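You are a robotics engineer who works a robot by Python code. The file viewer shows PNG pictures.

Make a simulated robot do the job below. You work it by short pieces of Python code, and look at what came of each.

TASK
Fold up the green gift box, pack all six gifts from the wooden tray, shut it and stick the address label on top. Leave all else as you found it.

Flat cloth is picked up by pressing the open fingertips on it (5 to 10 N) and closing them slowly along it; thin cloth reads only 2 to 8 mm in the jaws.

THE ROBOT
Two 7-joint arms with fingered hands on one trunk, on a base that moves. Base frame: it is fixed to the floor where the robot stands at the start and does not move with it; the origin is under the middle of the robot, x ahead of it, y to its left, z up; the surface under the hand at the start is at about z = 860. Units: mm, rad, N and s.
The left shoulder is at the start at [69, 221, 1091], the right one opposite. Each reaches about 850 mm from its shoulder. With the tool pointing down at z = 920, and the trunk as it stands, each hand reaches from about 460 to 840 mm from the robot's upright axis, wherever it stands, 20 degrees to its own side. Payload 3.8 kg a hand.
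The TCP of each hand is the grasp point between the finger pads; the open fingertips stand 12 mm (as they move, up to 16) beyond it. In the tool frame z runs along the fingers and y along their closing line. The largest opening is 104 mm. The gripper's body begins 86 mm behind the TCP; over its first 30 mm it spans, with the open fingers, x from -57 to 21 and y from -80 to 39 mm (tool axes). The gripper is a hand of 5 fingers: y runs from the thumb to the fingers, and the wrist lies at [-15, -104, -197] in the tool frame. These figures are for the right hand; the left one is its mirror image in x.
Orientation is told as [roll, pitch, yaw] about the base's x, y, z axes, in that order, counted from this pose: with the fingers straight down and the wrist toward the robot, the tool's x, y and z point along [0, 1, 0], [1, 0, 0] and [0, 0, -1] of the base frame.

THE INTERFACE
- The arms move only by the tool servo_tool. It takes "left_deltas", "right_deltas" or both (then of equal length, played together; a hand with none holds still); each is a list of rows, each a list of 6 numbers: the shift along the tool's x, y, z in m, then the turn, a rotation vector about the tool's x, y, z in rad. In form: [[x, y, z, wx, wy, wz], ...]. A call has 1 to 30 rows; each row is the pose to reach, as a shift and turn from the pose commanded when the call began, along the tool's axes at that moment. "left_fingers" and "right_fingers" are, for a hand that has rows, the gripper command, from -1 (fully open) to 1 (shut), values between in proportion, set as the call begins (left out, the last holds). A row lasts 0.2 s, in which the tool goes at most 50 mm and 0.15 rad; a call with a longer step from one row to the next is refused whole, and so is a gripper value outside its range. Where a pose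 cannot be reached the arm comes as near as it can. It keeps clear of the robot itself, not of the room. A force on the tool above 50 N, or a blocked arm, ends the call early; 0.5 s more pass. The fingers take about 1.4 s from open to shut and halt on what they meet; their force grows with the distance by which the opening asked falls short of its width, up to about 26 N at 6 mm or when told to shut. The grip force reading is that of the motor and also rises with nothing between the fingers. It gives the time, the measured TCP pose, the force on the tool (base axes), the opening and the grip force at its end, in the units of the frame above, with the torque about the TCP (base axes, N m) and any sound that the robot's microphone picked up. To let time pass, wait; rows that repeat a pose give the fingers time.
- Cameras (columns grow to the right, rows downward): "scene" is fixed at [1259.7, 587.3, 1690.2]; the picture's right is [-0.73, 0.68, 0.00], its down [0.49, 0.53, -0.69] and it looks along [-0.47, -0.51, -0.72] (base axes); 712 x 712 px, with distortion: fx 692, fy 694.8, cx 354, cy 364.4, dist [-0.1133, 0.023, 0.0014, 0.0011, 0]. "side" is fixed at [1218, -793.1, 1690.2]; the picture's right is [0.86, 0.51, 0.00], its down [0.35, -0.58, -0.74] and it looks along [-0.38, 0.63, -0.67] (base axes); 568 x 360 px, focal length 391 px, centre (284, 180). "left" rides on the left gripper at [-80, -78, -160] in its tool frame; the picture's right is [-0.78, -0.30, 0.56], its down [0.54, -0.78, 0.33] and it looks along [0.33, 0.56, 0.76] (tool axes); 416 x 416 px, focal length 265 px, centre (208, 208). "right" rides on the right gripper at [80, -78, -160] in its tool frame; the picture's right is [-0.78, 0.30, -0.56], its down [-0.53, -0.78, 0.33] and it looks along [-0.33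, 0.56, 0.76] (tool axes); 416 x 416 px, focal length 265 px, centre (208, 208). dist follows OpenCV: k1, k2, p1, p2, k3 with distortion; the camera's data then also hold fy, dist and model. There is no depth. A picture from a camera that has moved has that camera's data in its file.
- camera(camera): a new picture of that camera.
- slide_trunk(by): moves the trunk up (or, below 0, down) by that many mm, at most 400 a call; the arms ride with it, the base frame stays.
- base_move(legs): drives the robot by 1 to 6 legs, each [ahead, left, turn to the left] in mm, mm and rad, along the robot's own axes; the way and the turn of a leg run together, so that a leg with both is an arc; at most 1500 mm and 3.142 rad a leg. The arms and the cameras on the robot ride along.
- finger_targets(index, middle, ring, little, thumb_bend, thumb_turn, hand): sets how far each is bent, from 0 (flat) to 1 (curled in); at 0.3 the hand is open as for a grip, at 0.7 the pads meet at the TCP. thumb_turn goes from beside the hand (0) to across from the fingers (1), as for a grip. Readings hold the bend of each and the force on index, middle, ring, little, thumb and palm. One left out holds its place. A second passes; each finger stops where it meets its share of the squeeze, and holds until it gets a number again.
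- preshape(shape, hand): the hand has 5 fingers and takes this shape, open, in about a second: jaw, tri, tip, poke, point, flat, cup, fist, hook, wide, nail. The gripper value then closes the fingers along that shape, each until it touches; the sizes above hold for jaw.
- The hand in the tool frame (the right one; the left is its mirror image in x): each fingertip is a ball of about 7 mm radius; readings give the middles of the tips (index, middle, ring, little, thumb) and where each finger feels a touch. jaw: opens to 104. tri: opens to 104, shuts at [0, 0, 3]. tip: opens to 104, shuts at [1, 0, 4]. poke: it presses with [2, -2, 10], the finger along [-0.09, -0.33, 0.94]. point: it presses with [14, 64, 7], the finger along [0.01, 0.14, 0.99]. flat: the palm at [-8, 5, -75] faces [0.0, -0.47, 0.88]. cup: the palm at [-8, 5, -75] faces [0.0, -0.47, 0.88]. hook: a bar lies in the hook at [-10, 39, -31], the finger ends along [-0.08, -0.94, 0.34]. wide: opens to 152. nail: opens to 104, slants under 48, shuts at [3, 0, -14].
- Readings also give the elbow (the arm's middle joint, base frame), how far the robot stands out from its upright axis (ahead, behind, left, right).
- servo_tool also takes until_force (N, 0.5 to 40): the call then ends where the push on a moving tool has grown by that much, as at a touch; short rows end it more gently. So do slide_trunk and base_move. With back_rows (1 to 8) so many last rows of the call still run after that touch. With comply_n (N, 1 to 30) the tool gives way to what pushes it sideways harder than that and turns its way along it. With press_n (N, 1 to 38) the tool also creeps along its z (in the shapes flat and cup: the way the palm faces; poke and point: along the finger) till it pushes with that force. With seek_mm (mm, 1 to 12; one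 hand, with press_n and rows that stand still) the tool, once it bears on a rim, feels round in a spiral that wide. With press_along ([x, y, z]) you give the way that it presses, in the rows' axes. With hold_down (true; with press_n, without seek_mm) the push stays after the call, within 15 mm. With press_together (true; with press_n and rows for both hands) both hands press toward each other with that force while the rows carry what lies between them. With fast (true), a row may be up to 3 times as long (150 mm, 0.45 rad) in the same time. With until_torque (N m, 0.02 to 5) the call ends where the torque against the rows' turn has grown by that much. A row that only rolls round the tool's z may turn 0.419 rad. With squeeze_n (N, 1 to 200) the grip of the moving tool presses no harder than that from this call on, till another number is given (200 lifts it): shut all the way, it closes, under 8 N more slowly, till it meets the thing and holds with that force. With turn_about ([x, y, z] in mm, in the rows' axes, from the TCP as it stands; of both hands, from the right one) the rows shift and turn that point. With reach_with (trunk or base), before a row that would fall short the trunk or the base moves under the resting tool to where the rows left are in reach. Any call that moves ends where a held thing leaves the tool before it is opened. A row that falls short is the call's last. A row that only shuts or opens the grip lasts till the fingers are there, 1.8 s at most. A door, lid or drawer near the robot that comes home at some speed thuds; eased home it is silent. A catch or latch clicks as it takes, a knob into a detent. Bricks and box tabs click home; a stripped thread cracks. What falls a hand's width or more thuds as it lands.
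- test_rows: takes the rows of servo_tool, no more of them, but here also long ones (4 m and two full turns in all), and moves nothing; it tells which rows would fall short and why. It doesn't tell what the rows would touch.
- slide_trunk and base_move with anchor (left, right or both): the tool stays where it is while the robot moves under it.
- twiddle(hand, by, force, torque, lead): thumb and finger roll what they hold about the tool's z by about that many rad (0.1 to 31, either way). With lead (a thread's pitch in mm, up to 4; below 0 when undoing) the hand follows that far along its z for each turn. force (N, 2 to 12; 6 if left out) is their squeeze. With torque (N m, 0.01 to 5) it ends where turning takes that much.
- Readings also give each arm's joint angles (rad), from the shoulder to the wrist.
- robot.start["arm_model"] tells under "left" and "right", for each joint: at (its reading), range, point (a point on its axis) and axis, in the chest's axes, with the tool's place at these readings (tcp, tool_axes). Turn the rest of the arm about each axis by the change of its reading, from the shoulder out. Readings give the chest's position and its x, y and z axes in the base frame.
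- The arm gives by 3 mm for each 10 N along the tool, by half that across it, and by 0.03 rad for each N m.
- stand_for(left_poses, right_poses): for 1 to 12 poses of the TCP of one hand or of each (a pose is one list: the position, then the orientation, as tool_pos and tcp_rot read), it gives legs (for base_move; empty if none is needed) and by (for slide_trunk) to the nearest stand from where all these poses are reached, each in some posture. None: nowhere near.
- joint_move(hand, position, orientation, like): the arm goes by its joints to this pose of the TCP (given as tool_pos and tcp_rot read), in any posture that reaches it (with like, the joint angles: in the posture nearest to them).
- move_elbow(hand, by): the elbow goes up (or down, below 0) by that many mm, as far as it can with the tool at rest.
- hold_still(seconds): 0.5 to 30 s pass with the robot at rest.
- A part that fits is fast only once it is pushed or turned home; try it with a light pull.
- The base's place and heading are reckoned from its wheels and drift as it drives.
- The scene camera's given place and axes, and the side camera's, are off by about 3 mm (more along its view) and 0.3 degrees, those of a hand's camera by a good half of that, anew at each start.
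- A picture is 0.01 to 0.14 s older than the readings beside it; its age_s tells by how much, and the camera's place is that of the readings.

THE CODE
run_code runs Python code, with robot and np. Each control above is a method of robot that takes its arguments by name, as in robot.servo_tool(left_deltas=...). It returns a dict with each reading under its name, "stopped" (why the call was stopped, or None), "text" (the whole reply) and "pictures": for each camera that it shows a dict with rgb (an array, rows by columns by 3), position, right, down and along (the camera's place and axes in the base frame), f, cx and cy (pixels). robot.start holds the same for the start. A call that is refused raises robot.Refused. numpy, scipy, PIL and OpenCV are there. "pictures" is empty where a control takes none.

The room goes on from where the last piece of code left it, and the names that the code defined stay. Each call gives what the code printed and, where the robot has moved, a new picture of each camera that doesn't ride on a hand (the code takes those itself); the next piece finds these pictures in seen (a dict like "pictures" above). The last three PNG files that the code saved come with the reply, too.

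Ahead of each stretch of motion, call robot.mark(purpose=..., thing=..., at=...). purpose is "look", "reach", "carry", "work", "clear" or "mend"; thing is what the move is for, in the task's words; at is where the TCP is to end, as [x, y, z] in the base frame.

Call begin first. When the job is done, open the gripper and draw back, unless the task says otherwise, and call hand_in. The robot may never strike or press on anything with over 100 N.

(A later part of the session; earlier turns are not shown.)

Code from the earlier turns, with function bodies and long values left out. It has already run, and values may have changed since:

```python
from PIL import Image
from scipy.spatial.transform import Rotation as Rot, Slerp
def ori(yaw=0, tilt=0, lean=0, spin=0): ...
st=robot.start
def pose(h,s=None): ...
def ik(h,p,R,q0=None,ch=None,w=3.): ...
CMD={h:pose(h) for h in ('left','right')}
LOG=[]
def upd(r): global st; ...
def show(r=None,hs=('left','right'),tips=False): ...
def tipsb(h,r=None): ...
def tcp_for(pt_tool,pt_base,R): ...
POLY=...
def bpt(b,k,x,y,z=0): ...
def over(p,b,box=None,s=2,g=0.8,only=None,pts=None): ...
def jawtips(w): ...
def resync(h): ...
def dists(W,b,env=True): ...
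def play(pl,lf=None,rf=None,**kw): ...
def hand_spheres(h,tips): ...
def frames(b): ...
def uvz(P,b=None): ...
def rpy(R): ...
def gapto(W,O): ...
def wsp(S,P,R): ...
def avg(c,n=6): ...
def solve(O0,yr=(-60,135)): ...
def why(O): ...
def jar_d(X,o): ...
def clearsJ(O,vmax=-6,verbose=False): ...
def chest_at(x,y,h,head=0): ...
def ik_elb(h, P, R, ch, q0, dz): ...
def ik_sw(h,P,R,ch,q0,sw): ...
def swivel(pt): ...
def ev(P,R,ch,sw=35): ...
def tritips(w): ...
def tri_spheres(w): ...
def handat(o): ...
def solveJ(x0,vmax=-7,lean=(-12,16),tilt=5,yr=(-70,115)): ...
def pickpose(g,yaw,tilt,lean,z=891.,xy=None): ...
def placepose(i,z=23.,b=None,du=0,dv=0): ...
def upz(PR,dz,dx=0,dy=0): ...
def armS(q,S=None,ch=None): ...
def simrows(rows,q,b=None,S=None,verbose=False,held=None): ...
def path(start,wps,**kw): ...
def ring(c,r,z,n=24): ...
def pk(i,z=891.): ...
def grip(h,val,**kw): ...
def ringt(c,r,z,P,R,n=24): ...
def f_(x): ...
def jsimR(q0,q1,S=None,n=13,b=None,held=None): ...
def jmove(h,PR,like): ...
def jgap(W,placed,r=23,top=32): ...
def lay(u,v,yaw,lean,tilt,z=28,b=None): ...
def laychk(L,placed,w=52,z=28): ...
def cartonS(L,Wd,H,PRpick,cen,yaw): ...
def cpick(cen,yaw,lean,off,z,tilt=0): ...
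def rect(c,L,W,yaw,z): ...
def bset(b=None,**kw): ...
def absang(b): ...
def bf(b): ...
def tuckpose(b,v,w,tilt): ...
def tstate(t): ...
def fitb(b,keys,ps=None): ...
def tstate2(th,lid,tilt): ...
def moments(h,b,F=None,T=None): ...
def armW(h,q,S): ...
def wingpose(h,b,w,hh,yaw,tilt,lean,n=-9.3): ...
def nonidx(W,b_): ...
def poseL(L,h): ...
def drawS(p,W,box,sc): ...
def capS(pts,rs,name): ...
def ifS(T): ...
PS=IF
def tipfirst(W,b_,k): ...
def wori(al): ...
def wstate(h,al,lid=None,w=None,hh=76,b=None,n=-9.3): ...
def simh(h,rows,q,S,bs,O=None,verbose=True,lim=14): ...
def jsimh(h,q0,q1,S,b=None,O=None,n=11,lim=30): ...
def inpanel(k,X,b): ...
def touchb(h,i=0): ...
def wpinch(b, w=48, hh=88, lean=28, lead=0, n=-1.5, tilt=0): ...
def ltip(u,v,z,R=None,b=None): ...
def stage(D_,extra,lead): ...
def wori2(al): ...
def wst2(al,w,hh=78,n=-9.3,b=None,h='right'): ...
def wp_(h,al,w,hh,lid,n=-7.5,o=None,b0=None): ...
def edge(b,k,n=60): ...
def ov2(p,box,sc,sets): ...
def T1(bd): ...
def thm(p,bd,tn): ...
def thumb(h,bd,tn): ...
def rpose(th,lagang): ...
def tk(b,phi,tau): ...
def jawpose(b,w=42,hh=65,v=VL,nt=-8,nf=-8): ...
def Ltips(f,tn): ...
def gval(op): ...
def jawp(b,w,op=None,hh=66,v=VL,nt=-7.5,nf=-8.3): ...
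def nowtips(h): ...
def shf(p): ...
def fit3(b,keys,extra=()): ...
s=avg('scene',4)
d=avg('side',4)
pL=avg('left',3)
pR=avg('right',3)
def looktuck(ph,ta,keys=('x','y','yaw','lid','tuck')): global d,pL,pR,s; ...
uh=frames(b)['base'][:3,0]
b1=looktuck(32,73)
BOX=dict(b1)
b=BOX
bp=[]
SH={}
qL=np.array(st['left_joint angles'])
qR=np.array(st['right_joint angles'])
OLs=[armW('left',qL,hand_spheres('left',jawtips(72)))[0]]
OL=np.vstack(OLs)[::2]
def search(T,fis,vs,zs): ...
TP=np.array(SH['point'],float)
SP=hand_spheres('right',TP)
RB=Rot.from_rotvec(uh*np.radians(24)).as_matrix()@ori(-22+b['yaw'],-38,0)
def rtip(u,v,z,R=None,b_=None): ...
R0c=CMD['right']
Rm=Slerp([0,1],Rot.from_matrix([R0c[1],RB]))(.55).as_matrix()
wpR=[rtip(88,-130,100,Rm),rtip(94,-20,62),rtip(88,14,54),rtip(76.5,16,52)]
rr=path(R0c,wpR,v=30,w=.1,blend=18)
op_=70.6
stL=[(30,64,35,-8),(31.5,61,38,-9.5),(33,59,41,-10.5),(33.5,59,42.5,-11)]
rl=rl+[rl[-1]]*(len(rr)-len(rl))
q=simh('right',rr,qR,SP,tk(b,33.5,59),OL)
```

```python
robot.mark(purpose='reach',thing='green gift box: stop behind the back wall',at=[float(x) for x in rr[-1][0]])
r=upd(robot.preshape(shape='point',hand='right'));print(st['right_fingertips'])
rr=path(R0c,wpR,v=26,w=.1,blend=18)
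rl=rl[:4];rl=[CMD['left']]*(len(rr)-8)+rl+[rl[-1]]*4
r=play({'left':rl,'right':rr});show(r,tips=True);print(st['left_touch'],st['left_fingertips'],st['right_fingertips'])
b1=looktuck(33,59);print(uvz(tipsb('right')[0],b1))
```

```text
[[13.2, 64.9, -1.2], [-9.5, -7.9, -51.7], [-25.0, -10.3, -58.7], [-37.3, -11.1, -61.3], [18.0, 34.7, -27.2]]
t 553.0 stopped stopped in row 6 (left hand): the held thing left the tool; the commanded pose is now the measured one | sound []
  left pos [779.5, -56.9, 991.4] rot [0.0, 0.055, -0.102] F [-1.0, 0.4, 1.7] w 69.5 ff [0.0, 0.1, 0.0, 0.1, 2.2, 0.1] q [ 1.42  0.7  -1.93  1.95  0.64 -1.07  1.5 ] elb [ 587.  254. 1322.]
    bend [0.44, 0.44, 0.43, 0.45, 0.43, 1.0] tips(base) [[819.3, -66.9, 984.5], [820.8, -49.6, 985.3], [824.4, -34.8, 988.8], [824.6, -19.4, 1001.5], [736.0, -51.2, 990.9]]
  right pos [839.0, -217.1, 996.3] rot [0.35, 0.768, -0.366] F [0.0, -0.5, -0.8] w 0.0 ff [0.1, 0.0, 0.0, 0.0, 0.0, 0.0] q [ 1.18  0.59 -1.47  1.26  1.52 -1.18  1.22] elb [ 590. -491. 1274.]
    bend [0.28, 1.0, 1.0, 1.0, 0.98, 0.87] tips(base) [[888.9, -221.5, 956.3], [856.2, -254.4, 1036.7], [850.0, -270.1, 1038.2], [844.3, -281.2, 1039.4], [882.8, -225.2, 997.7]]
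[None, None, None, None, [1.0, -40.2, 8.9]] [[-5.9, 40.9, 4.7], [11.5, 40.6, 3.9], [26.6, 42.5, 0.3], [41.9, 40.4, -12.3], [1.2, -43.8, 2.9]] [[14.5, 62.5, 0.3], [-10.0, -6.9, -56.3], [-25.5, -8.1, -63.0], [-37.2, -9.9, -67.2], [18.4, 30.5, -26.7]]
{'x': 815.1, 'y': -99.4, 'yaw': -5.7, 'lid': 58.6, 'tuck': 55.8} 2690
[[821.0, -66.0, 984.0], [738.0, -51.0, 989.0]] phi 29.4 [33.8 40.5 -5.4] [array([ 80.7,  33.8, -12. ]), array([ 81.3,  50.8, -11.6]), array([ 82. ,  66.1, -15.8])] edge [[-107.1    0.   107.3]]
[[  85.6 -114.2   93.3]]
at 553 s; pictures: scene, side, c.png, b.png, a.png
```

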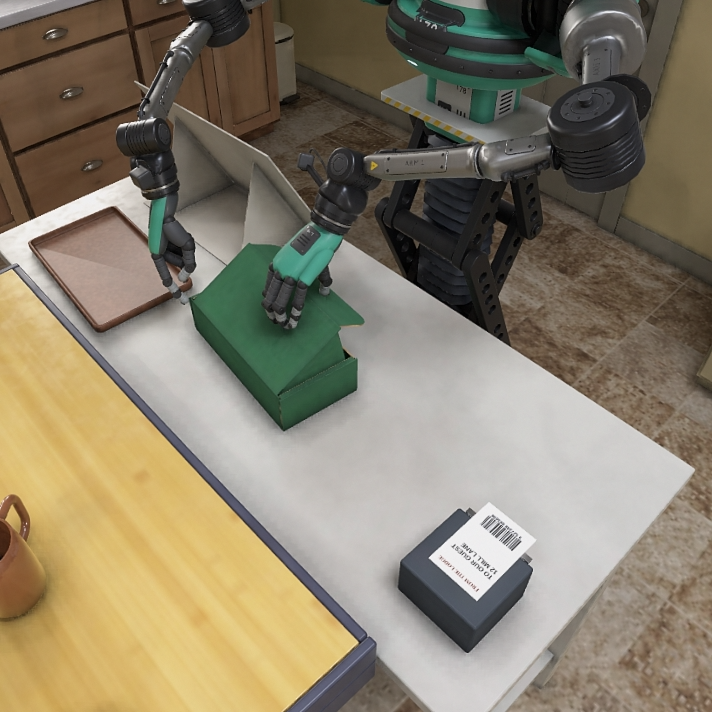

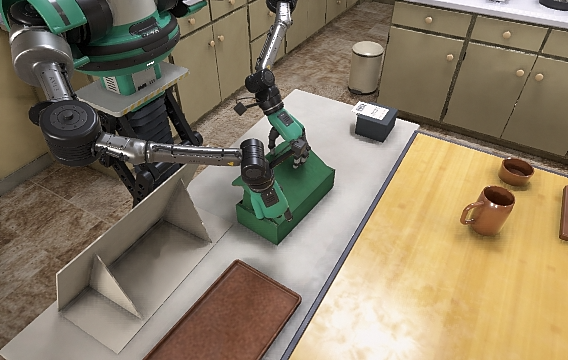

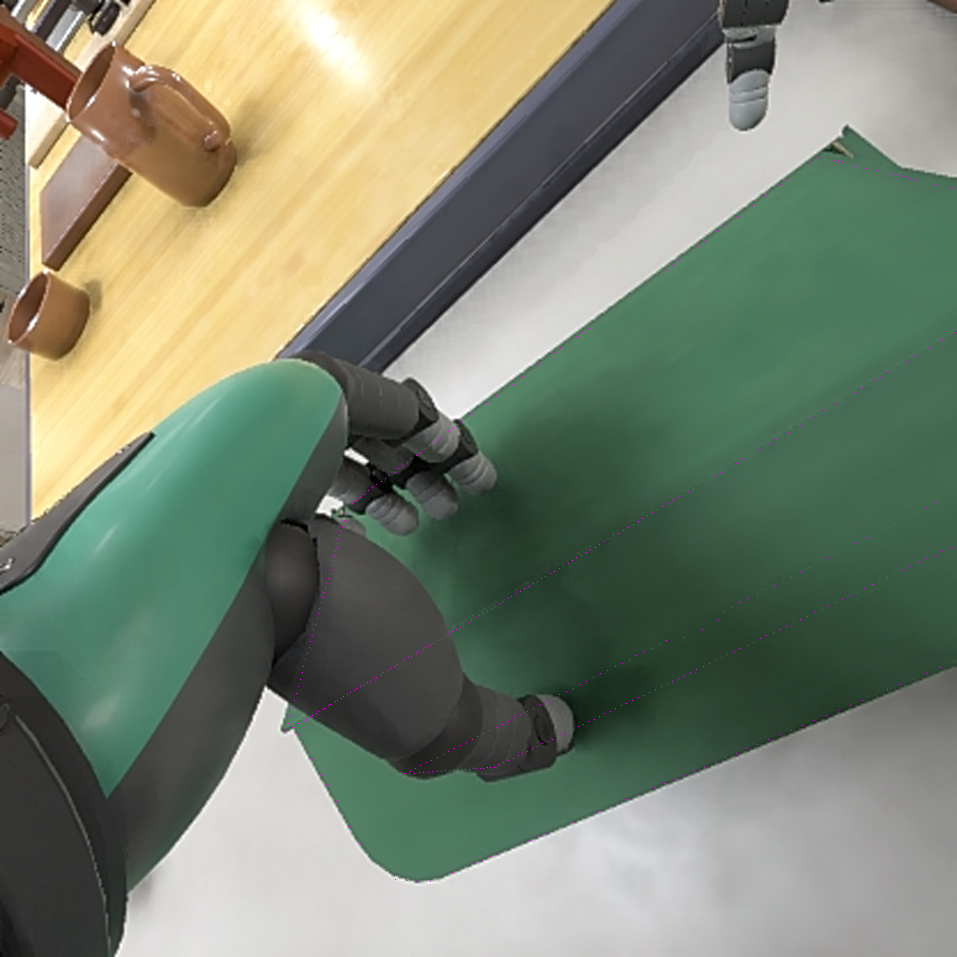

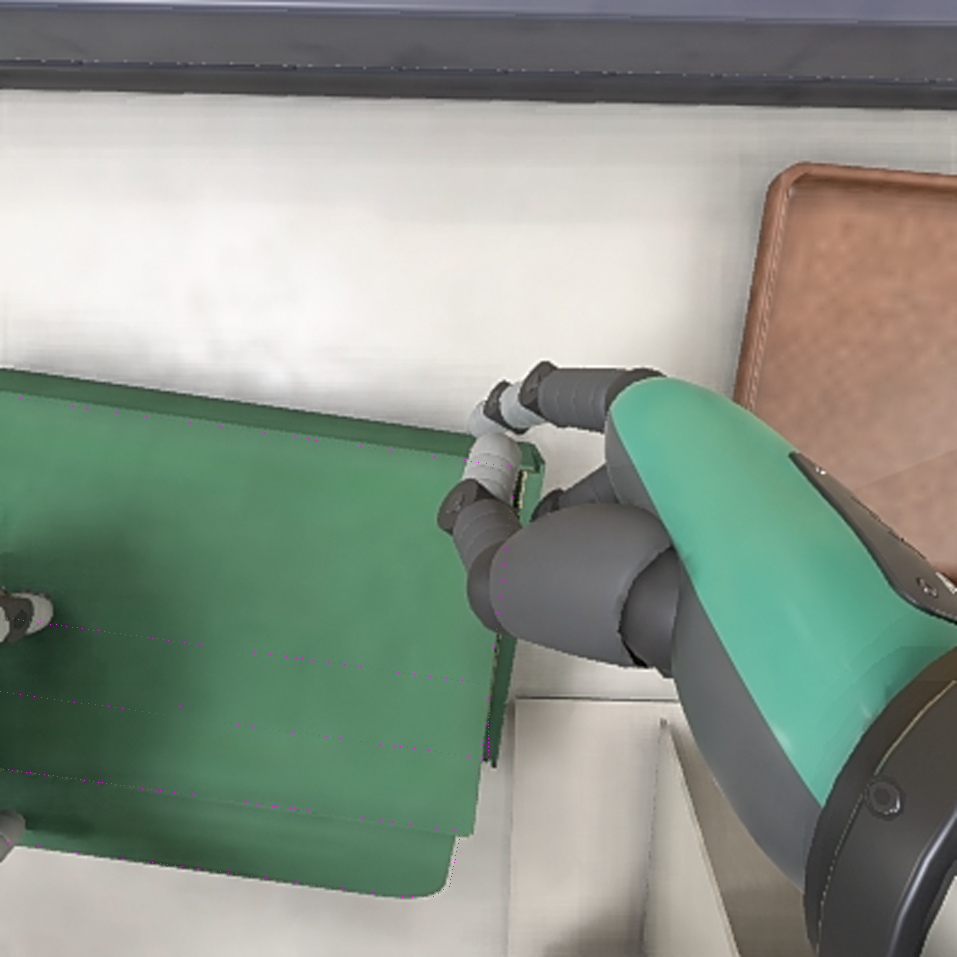

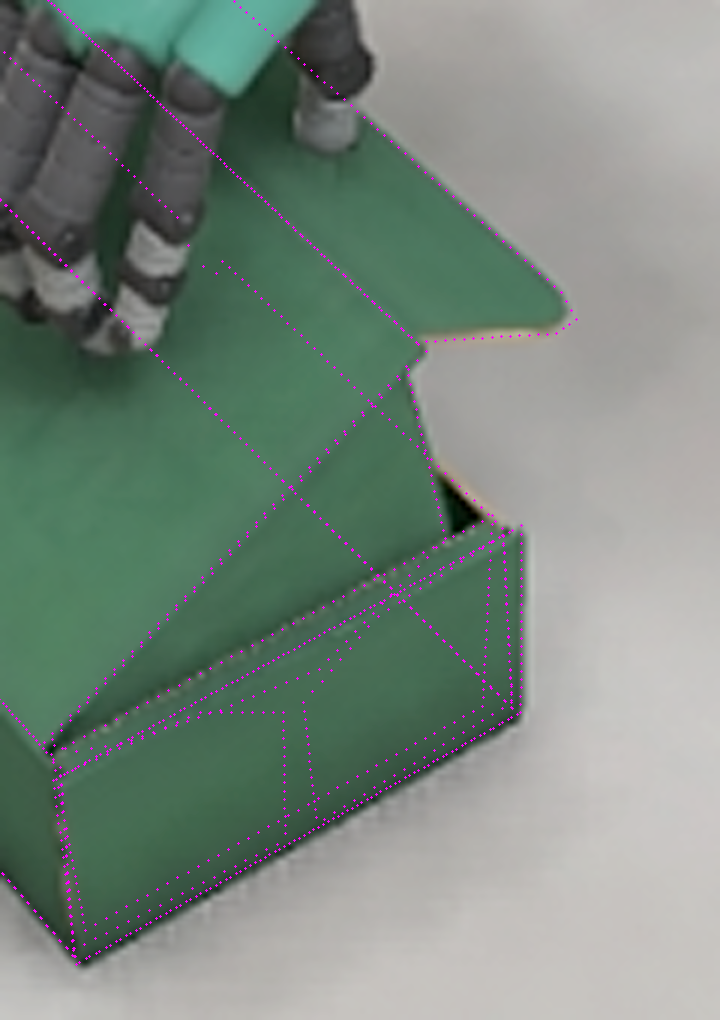

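```python
BOX=dict(b1);b=BOX
print(resync('left'),resync('right'))
R0c=CMD['right']
wpR=[rtip(94,-20,62),rtip(88,14,54),rtip(76.5,16,52)]
rr=path(R0c,wpR,v=26,w=.1,blend=18)
stL=[(30.5,54,36,-12),(32,53,39,-12),(33,52.5,41.5,-12),(33.5,52.5,43,-12)]
rl=[jawp(tk(b,ph,ta),w_,70,v=40.5,nt=-6,nf=nf_)[0] for ph,ta,w_,nf_ in stL];print(len(rr),CMD['left'][0],[x[0].round(1) for x in rl])
rl=rl+[rl[-1]]*(len(rr)-len(rl))
robot.mark(purpose='reach',thing='green gift box: stop behind the back wall',at=[float(x) for x in rr[-1][0]])
r=play({'left':rl,'right':rr});show(r,tips=True);print(st['left_touch'],st['left_fingertips'],st['right_fingertips'])
b1=looktuck(33,53);print(uvz(tipsb('right')[0],b1))
```

```text
[ 1.2  0.6 -1.2] [ 0.8 -0.3  1.2]
7 [780.7  -56.33 990.23] [array([780.3, -55.2, 993.5]), array([778.9, -55.1, 996.9]), array([777.6, -55. , 999.3]), array([ 776.8,  -54.9, 1000.5])]
t 554.9 stopped None | sound []
  left pos [777.5, -55.3, 1000.6] rot [0.001, 0.045, -0.105] F [0.0, 0.0, 1.0] w 67.9 ff [0.0, 0.0, 0.1, 0.0, 0.5, 0.0] q [ 1.43  0.72 -1.92  1.99  0.63 -1.09  1.5 ] elb [ 588.  260. 1324.]
    bend [0.44, 0.44, 0.43, 0.45, 0.44, 0.99] tips(base) [[817.3, -65.4, 994.1], [818.9, -48.1, 994.9], [822.5, -33.3, 998.4], [822.6, -17.9, 1011.1], [734.8, -50.6, 999.8]]
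  right pos [843.2, -96.9, 953.8] rot [0.542, 0.748, -0.132] F [2.5, 0.7, 2.4] w 0.0 ff [0.0, 0.0, 3.5, 0.1, 0.1, 0.0] q [ 1.1   0.27 -1.46  0.98  1.54 -1.01  1.08] elb [ 609. -403. 1239.]
    bend [0.28, 1.0, 1.0, 1.0, 0.98, 0.87] tips(base) [[895.1, -91.1, 916.6], [862.3, -137.4, 990.1], [856.5, -152.9, 990.5], [853.1, -165.3, 988.7], [887.4, -100.8, 956.8]]
[None, None, None, None, [-0.2, -40.0, 9.4]] [[-5.9, 40.9, 4.7], [11.5, 40.6, 3.9], [26.6, 42.5, 0.3], [41.9, 40.4, -12.3], [0.2, -42.9, 2.7]] [[14.5, 62.5, 0.3], [-10.0, -6.9, -56.3], [-25.0, -9.9, -62.7], [-37.2, -9.9, -67.2], [18.4, 30.5, -26.7]]
{'x': 812.9, 'y': -97.9, 'yaw': -6.1, 'lid': 56.5, 'tuck': 49.9} 7390
[[817.0, -65.0, 995.0], [734.0, -50.0, 999.0]] phi 31.5 [36.7 39.2 -7.5] [array([ 88.5,  33.1, -17.3]), array([ 89.2,  50.2, -16.9]), array([ 89.7,  66.4, -20.1])] edge [[-108.1    0.   119.9]]
[[81.1 15.5 53.6]]
at 555 s; pictures: scene, side, c.png, b.png, a.png
```

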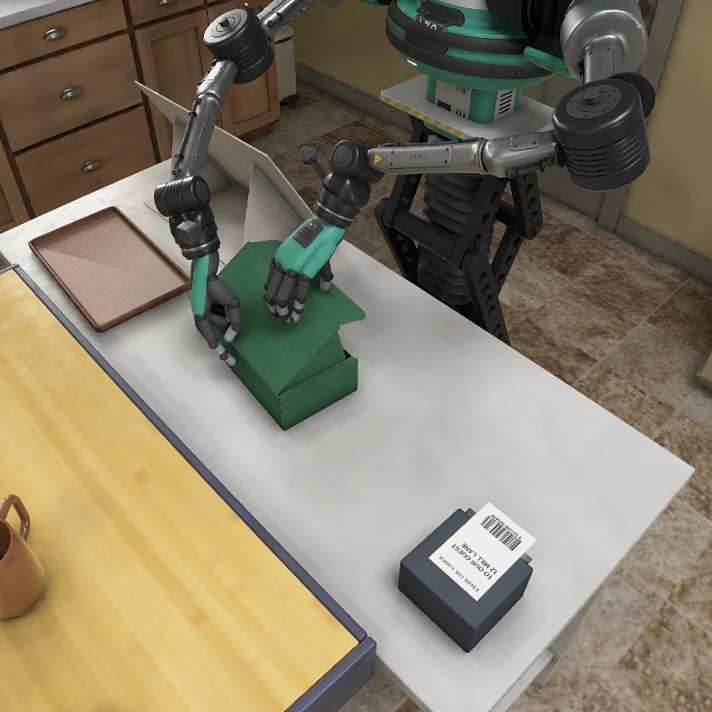

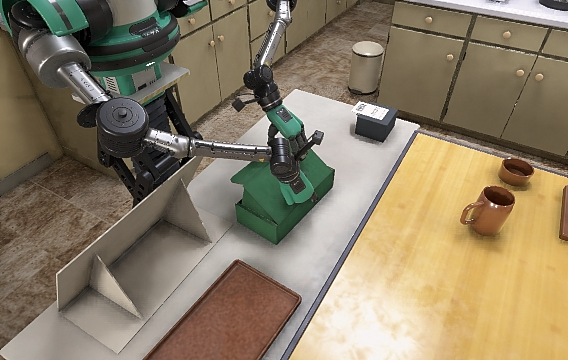

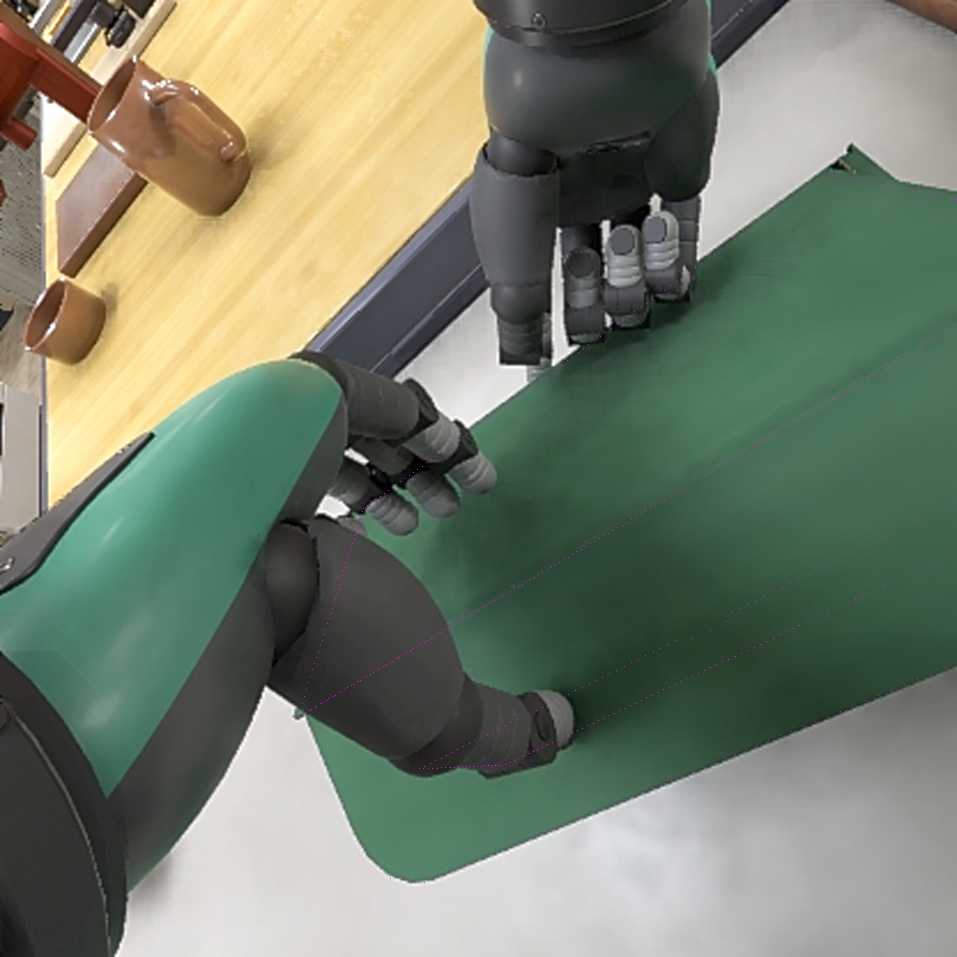

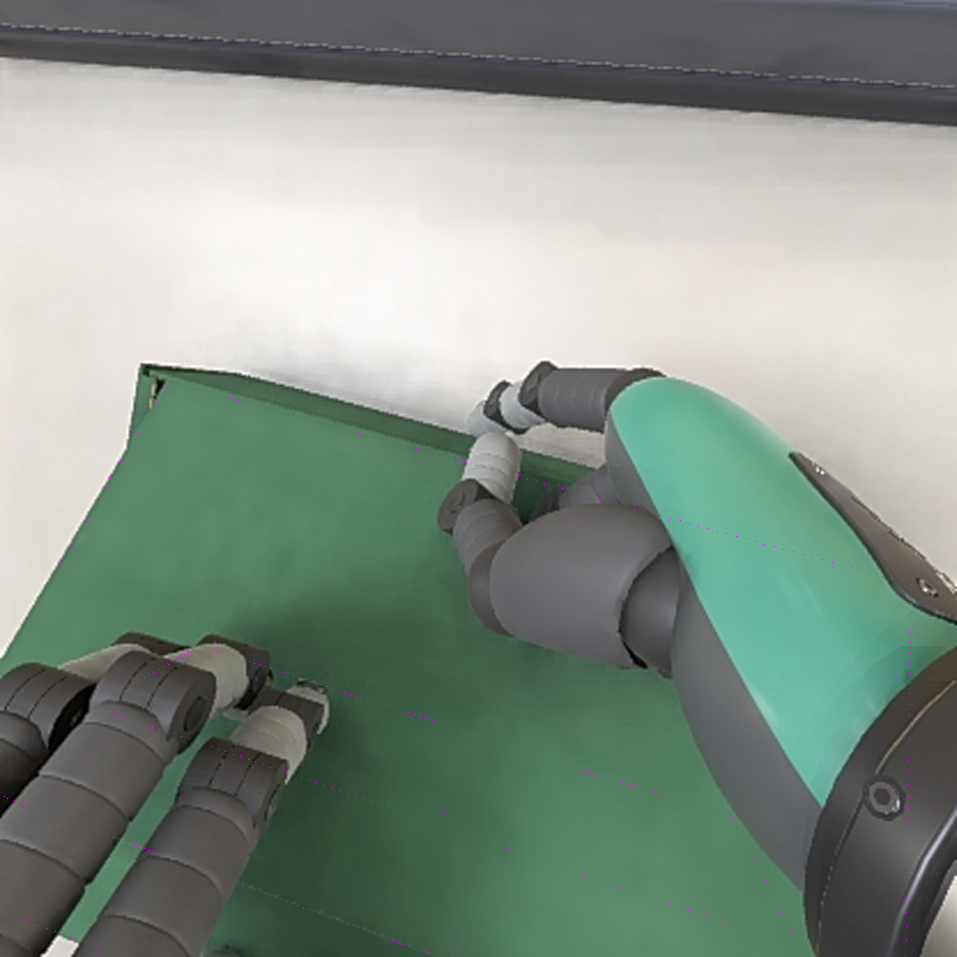

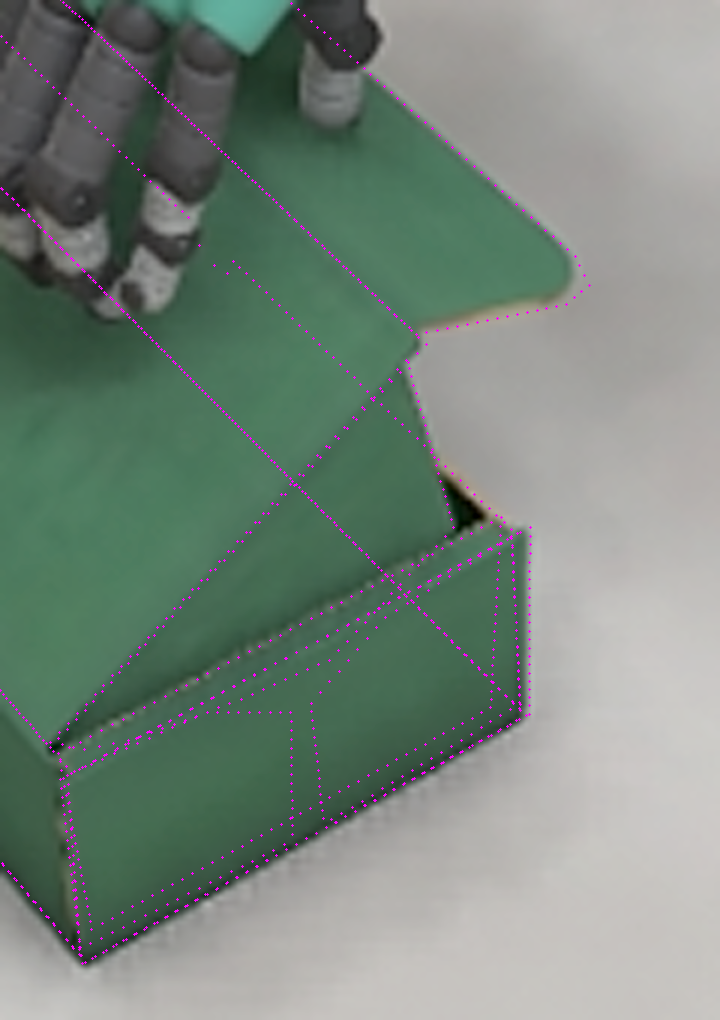

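```python
b1=fit3(dict(BOX,lid=57,tuck=50),['x','y','yaw','lid','tuck'],[pL]);BOX=dict(b1);b=BOX
print('phi',180-b['b']-b['lid'],st['right_touch'],inpanel('lid',touchb('right',2),b),uvz(tipsb('right')[0]),inpanel('back',tipsb('right')[0],b),inpanel('tuck',tipsb('left')[4],b))
print(CMD['right'][0]-pose('right')[0],CMD['left'][0]-pose('left')[0])
Image.fromarray(over(shf(s),b,box=(190,220,390,440),s=4.5)).save('a.png')
Image.fromarray(over(shf(d),b,box=(220,110,360,250),s=7)).save('b.png')
```

```text
{'x': 813.2, 'y': -99.2, 'yaw': -6.2, 'lid': 56.7, 'tuck': 48.9} 1793
phi 31.299999999999997 [None, None, [-33.6, 18.2, -30.0], None, None] [ 23.7 -39.2  -1.5] [[80.6 16.9 53.6]] [ 53.2  16.9 -13. ] [35.9 39.9 -8. ]
[-1.77  0.5  -1.76] [-0.75  0.43 -0.14]
at 555 s; pictures: a.png, b.png
```

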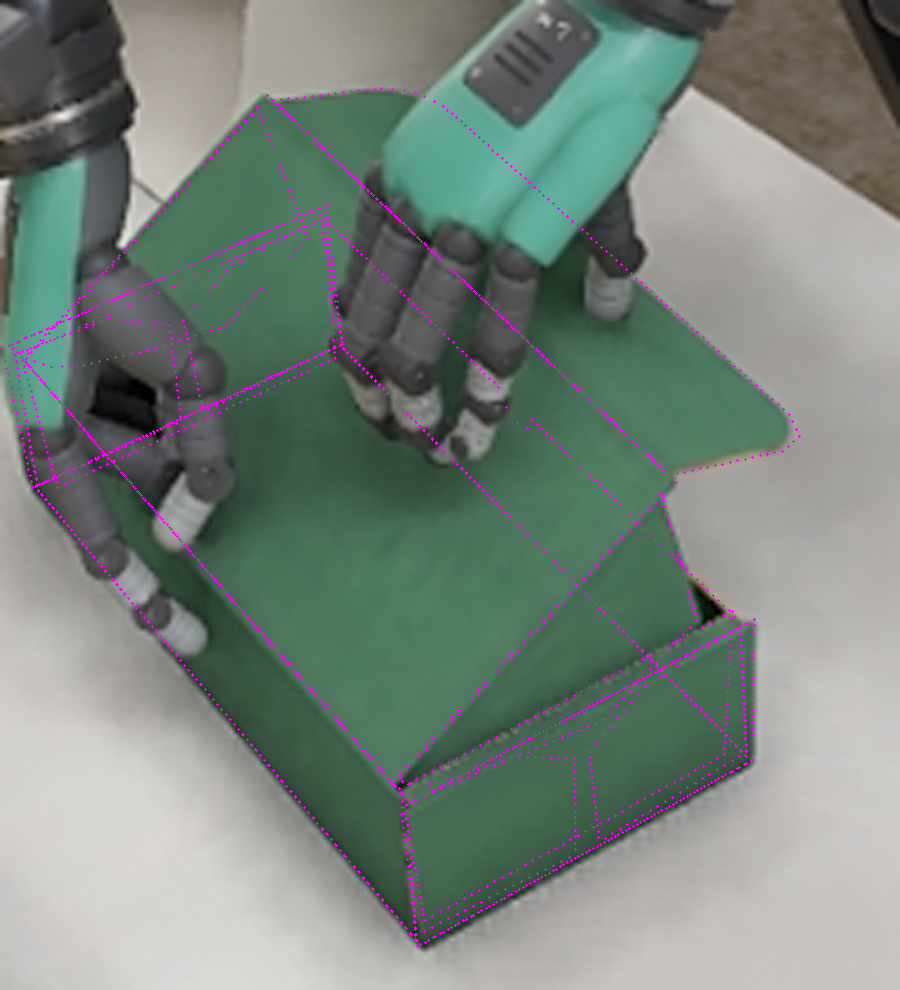

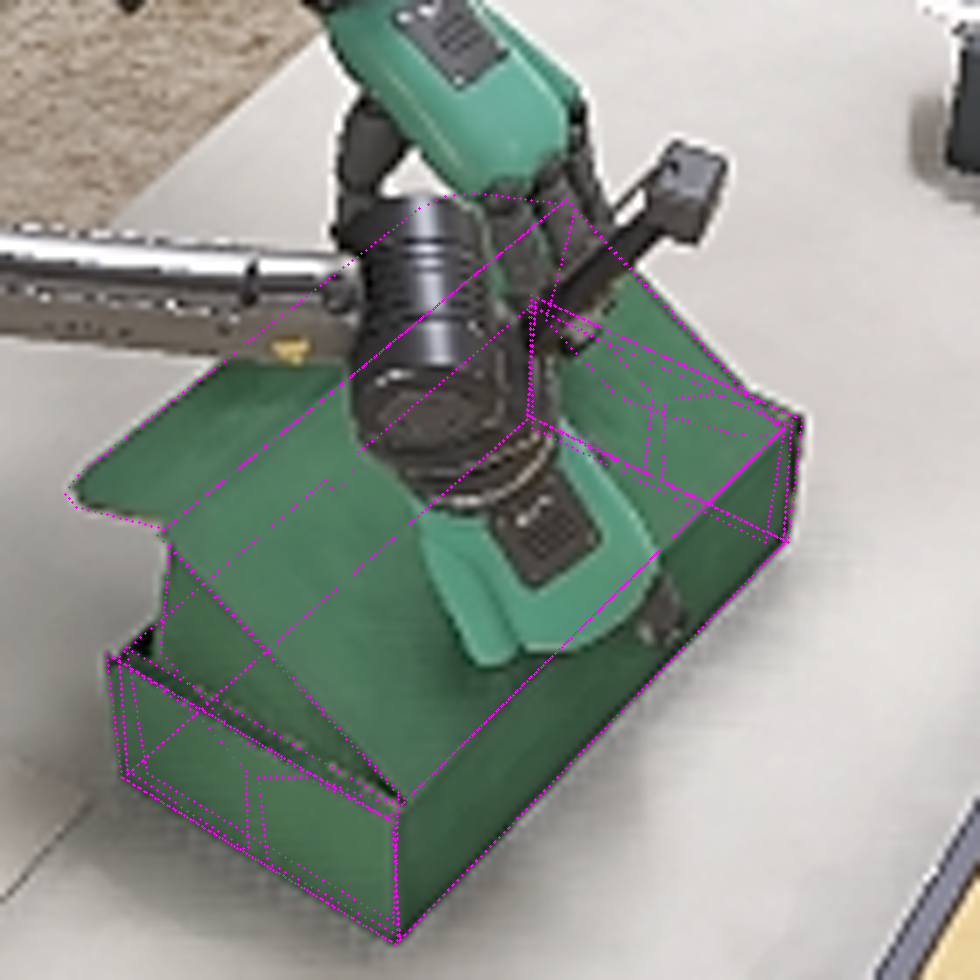

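```python
uh=frames(b)['base'][:3,0];R0c=CMD['right']
Rt=(R0c[0]-4.5*uh+[0,0,7.5],R0c[1])
stL=[(33,49,40,-13,-8),(34,50,43.5,-13,-7),(34,57,43.5,-12.5,-6),(34,65,43,-12,-5.5),(34,73,42.5,-12,-5),(33.8,81,42,-12,-4),(33.6,89,41.5,-12,-3),(33.4,95,41,-12,-2)]
rl=[jawp(tk(b,ph,ta),w_,69,v=40,nt=nt_,nf=nf_)[0] for ph,ta,w_,nf_,nt_ in stL]
rr=[((R0c[0]+Rt[0])/2+[0,0,1.5],R0c[1])]+[Rt]*(len(rl)-1)
OR_=armW('right',np.array(st['right_joint angles']),SP)[0]+np.r_[Rt[0]-R0c[0],0,0]
q=simh('left',rl,np.array(st['left_joint angles']),hand_spheres('left',jawtips(69)),[tk(b,x[0],x[1]) for x in stL],OR_)
```

```text
[ 776.  -55. 1003.] e 0.0 m 0.52 [ 1.44  0.71 -1.91  1.96  0.71 -1.08  1.45] rch 395 easel 105 gap 37 thumb-tuck:-2 idx-lid:5 mid-lid:5 ring-lid:9
   [ 774.  -55. 1004.] e 0.0 m 0.49 [ 1.43  0.73 -1.91  1.99  0.65 -1.09  1.49] rch 387 easel 104 gap 40 thumb-tuck:-3 idx-lid:5 mid-lid:5 ring-lid:9
   [ 775.  -55. 1000.] e 0.0 m 0.47 [ 1.41  0.73 -1.93  2.01  0.55 -1.09  1.54] rch 383 easel 101 gap 40 thumb-tuck:-4 mid-lid:4 idx-lid:5 ring-lid:8
   [778. -55. 996.] e 0.0 m 0.47 [ 1.39  0.74 -1.93  2.02  0.47 -1.1   1.58] rch 382 easel 99 gap 39 thumb-tuck:-5 idx-lid:4 mid-lid:4 ring-lid:8
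   [781. -55. 992.] e 0.0 m 0.47 [ 1.37  0.73 -1.94  2.01  0.4  -1.09  1.61] rch 383 easel 98 gap 36 thumb-tuck:-5 idx-lid:4 mid-lid:4 ring-lid:8
   [785. -56. 988.] e 0.0 m 0.48 [ 1.35  0.73 -1.94  2.    0.35 -1.09  1.64] rch 386 easel 97 gap 34 thumb-tuck:-6 idx-lid:4 mid-lid:4 ring-lid:8
   [790. -56. 984.] e 0.0 m 0.50 [ 1.34  0.72 -1.95  1.98  0.33 -1.08  1.65] rch 391 easel 96 gap 30 thumb-tuck:-7 idx-lid:4 mid-lid:4 ring-lid:8 thumb-lid:14
   [795. -57. 981.] e 0.0 m 0.53 [ 1.34  0.71 -1.95  1.96  0.33 -1.07  1.65] rch 397 easel 96 gap 26 thumb-tuck:-7 idx-lid:4 mid-lid:4 ring-lid:8 thumb-lid:9
at 555 s; pictures: none, as the robot has not moved
```

```python
robot.mark(purpose='work',thing='green gift box: tuck flap',at=[float(x) for x in rl[-1][0]])
r=play({'left':rl,'right':rr});show(r,tips=True);print(st['left_touch'],st['left_fingertips'],st['right_touch'],st['right_fingertips'][0])
def looktuck(ph,ta,keys=('x','y','yaw','lid','tuck'),b0=None):
    global s,d,pL,pR
    s=avg('scene',4);d=avg('side',4);pL=avg('left',3)
    b1=fit3(tk(b0 or BOX,ph,ta),list(keys),[pL])
    T=tipsb('left');print(nowtips('left')[[0,4]].tolist(),'phi',180-b1['b']-b1['lid'],inpanel('tuck',T[4],b1),[inpanel('lid',t,b1) for t in T[:3]],'edge',uvz(bpt(b1,'tuck',65,0,0),b1),'R',inpanel('back',tipsb('right')[0],b1))
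    Image.fromarray(over(pL,b1,s=2.3,only=['lid','tuck','front'])).save('c.png')
    Image.fromarray(over(shf(d),b1,box=(225,135,325,250),s=8)).save('b.png')
    Image.fromarray(over(shf(s),b1,box=(265,285,380,440),s=6.5)).save('a.png')
    return b1
b1=looktuck(33.4,92)
```

```text
t 556.9 stopped None | sound []
  left pos [792.1, -56.6, 980.0] rot [0.002, -0.111, -0.116] F [-6.1, 1.2, 2.7] w 70.0 ff [0.1, 0.0, 0.0, 0.0, 6.5, 0.0] q [ 1.34  0.71 -1.94  1.96  0.34 -1.07  1.62] elb [ 580.  257. 1304.]
    bend [0.44, 0.44, 0.43, 0.45, 0.43, 0.99] tips(base) [[832.3, -67.2, 979.8], [833.9, -49.9, 980.6], [837.2, -35.1, 984.5], [835.5, -19.5, 996.8], [747.5, -49.5, 972.7]]
  right pos [837.9, -95.9, 960.4] rot [0.543, 0.746, -0.133] F [3.6, -1.7, 0.2] w 0.0 ff [3.6, 0.1, 0.0, 0.0, 0.0, 0.0] q [ 1.11  0.3  -1.46  1.04  1.53 -1.02  1.12] elb [ 609. -412. 1242.]
    bend [0.26, 1.0, 1.0, 1.0, 0.98, 0.87] tips(base) [[892.8, -90.4, 922.4], [856.8, -136.4, 996.7], [851.6, -152.2, 996.8], [847.6, -164.4, 995.3], [882.1, -99.8, 963.5]]
[None, None, None, None, [1.1, -42.0, 6.4]] [[-5.9, 40.9, 4.7], [11.5, 40.6, 3.9], [26.6, 42.5, 0.3], [41.9, 40.4, -12.3], [1.9, -45.7, 2.3]] [[13.6, 61.7, 1.8], None, None, None, None] [15.3, 65.2, -0.7]
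{'x': 817.4, 'y': -98.4, 'yaw': -6.6, 'lid': 57.9, 'tuck': 86.6} 1886
[[835.0, -67.0, 981.0], [750.0, -51.0, 973.0]] phi 30.1 [38.3 40.6 -7.1] [array([ 71.3,  32.7, -11.7]), array([ 72. ,  50.1, -12.2]), array([ 72.6,  65.2, -16.3])] edge [[-83.9  -0.   83.5]] R [59.2 16.6 -6.5]
at 557 s; pictures: scene, side, c.png, b.png, a.png
```

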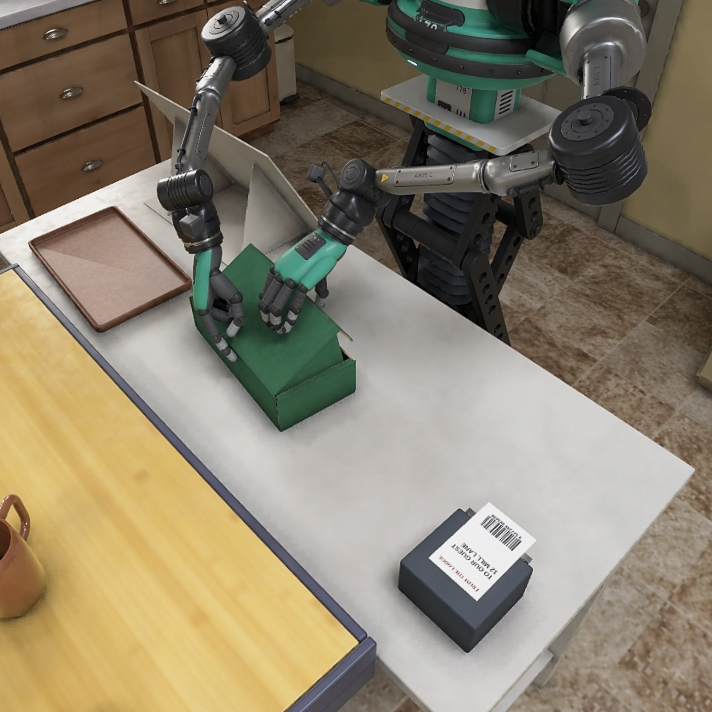

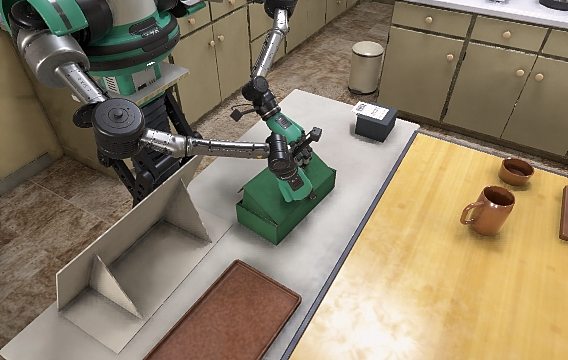

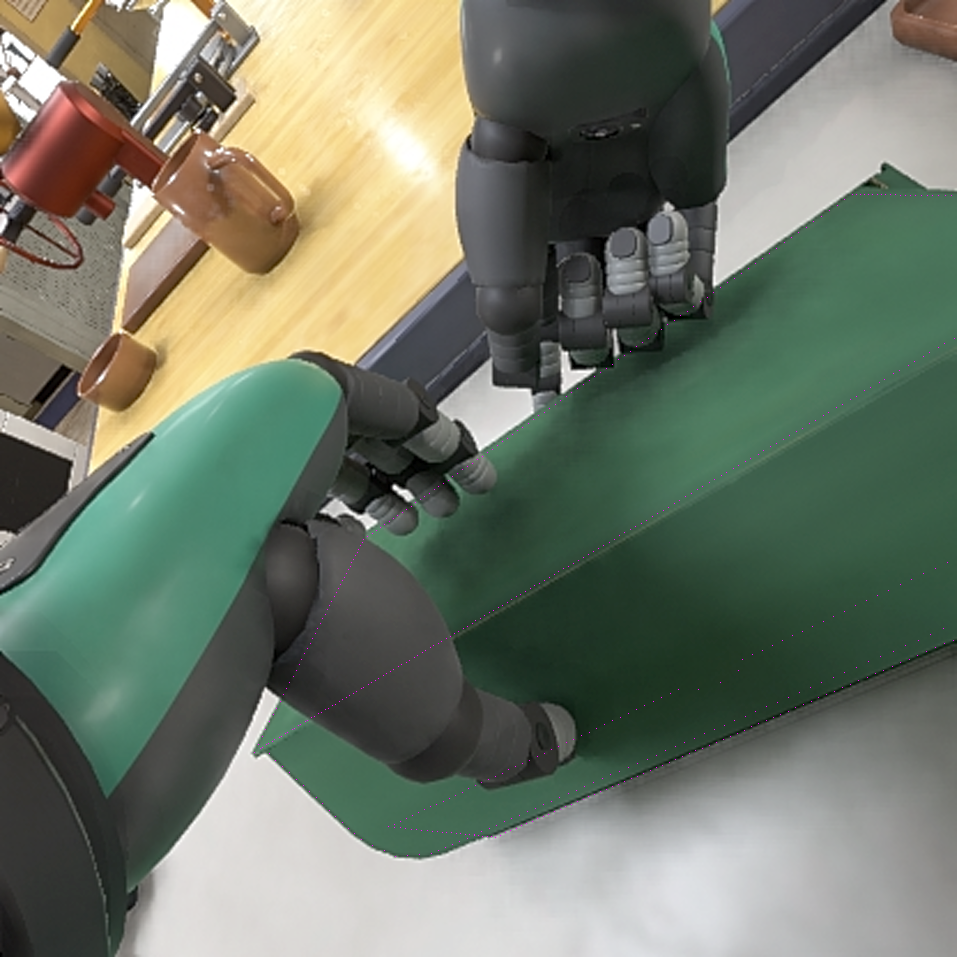

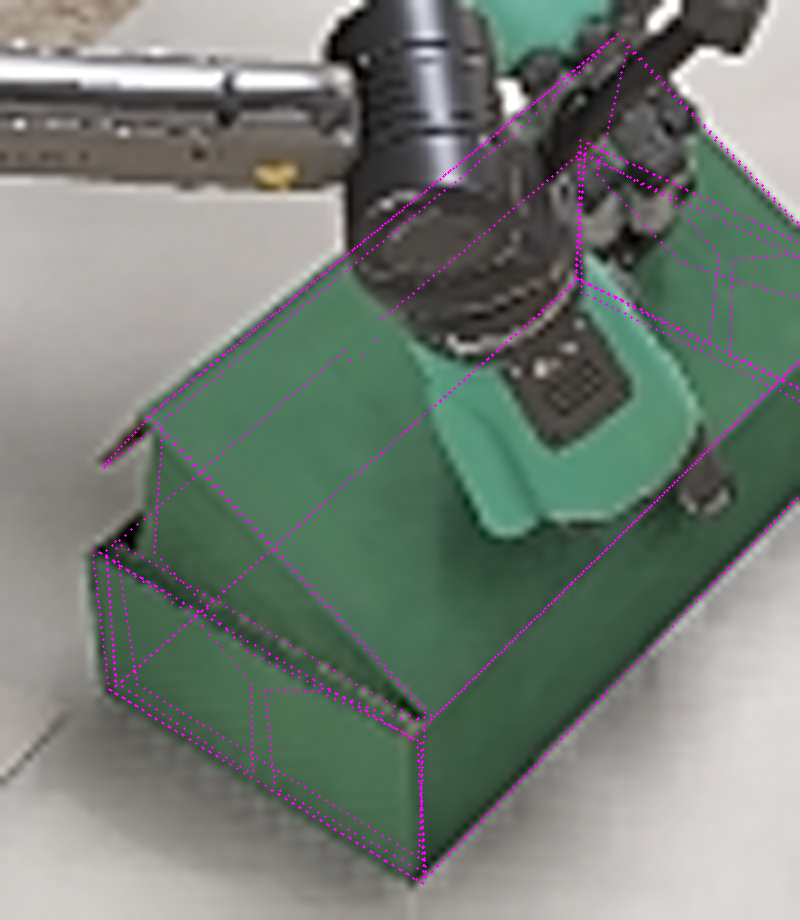

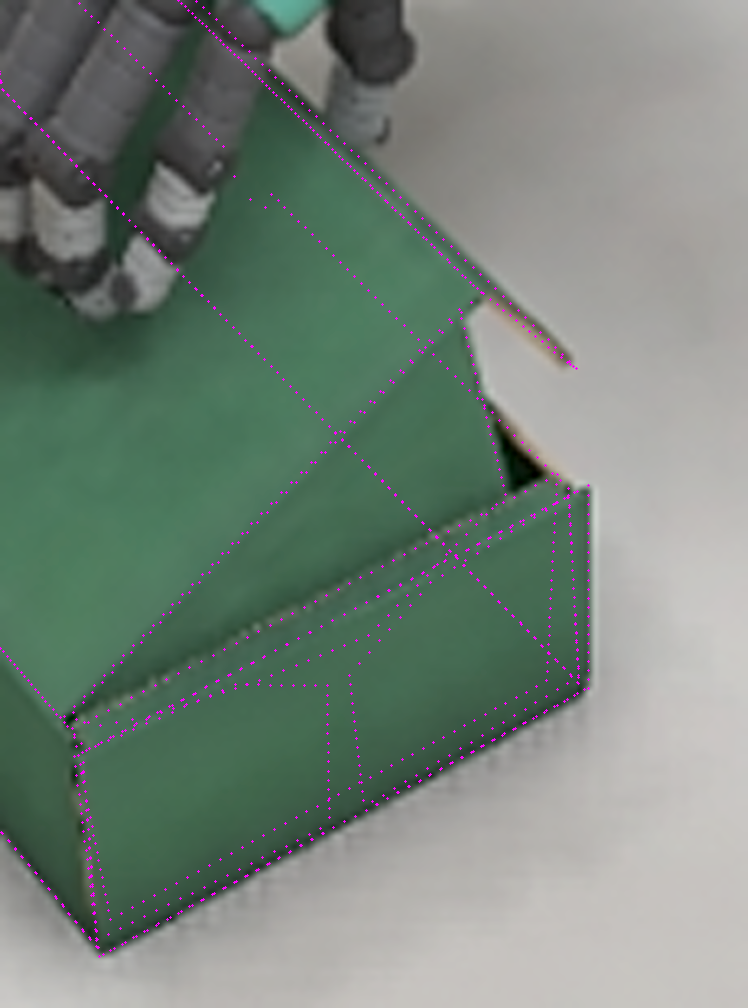

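```python
BOX=dict(b1);b=BOX
TH=np.array([0,-43.3,3.3])
def thumbrow(ph,ta,w,tl,off):
    R=ori(b['yaw'],tl,0);return bpt(tk(b,ph,ta),'tuck',w,40.6,-7)+off-R@TH,R
cm=CMD['left'];off=cm[0]+cm[1]@TH-bpt(tk(b,30.1,86.6),'tuck',38.3,40.6,-7);print(off.round(1),np.degrees(rpy(cm[1])))
stL=[(30.8,91,38,7.5),(31.5,97,37.7,9),(32,102,37.5,10.5)]
rl=[thumbrow(*x,off) for x in stL]
OR_=armW('right',np.array(st['right_joint angles']),SP)[0]
q=simh('left',rl,np.array(st['left_joint angles']),hand_spheres('left',jawtips(69)),[tk(b,x[0],x[1]) for x in stL],OR_)
robot.mark(purpose='work',thing='green gift box: tuck flap',at=[float(x) for x in rl[-1][0]])
r=play({'left':rl});show(r,tips=True);print(st['left_touch'],st['left_fingertips'],st['right_touch'],st['right_fingertips'][0])
b1=looktuck(32,101)
```

```text
[ 5.1 -2.9 -0.5] [ 0.   -6.86 -6.2 ]
   [798. -58. 981.] e 0.0 m 0.53 [ 1.33  0.71 -1.93  1.95  0.32 -1.06  1.64] rch 398 easel 96 gap 23 thumb-tuck:-7 idx-lid:7 mid-lid:7 thumb-lid:8 ring-lid:11
   [801. -58. 982.] e 0.0 m 0.54 [ 1.32  0.71 -1.93  1.95  0.28 -1.06  1.65] rch 399 easel 96 gap 21 thumb-tuck:-7 thumb-lid:6 idx-lid:9 mid-lid:9 ring-lid:13
   [804. -58. 982.] e 0.0 m 0.54 [ 1.32  0.71 -1.94  1.95  0.24 -1.07  1.67] rch 399 easel 96 gap 19 thumb-tuck:-7 thumb-lid:4 mid-lid:11 idx-lid:12
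t 558.1 stopped None | sound []
  left pos [802.3, -57.4, 982.8] rot [-0.001, -0.175, -0.124] F [-6.4, 2.2, 3.9] w 66.4 ff [0.0, 0.0, 0.0, 0.0, 7.0, 0.1] q [ 1.32  0.72 -1.93  1.96  0.25 -1.06  1.66] elb [ 578.  258. 1298.]
    bend [0.44, 0.44, 0.43, 0.45, 0.45, 0.99] tips(base) [[842.3, -68.3, 985.3], [844.1, -51.0, 986.0], [847.2, -36.2, 989.9], [845.5, -21.0, 1001.8], [762.9, -52.0, 972.7]]
  right pos [840.5, -96.0, 960.0] rot [0.543, 0.745, -0.135] F [6.3, -0.6, -1.6] w 0.0 ff [5.9, 0.0, 0.1, 0.0, 0.1, 0.0] q [ 1.11  0.3  -1.46  1.04  1.53 -1.02  1.12] elb [ 609. -412. 1242.]
    bend [0.28, 1.0, 1.0, 1.0, 0.98, 0.87] tips(base) [[894.4, -91.7, 923.2], [859.3, -136.6, 996.3], [854.1, -152.3, 996.4], [850.1, -164.5, 994.9], [884.7, -100.0, 963.1]]
[None, None, None, None, [0.6, -36.2, 5.0]] [[-5.9, 40.9, 4.7], [11.5, 40.6, 3.9], [26.6, 42.5, 0.3], [41.5, 41.1, -12.1], [0.5, -40.9, 3.0]] [[11.5, 60.4, 1.9], None, None, None, None] [14.4, 63.8, -1.6]
{'x': 817.2, 'y': -98.6, 'yaw': -7.3, 'lid': 55.5, 'tuck': 108.0} 2405
[[844.0, -69.0, 986.0], [765.0, -54.0, 972.0]] phi 32.5 [35.3 39.3 -6. ] [array([ 66.3,  33.2, -18.6]), array([ 67.1,  50.6, -19. ]), array([ 68.2,  65.7, -22.9])] edge [[-61.4   0.   79.5]] R [60.  16.6 -8.3]
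at 558 s; pictures: scene, side, c.png, b.png, a.png
```

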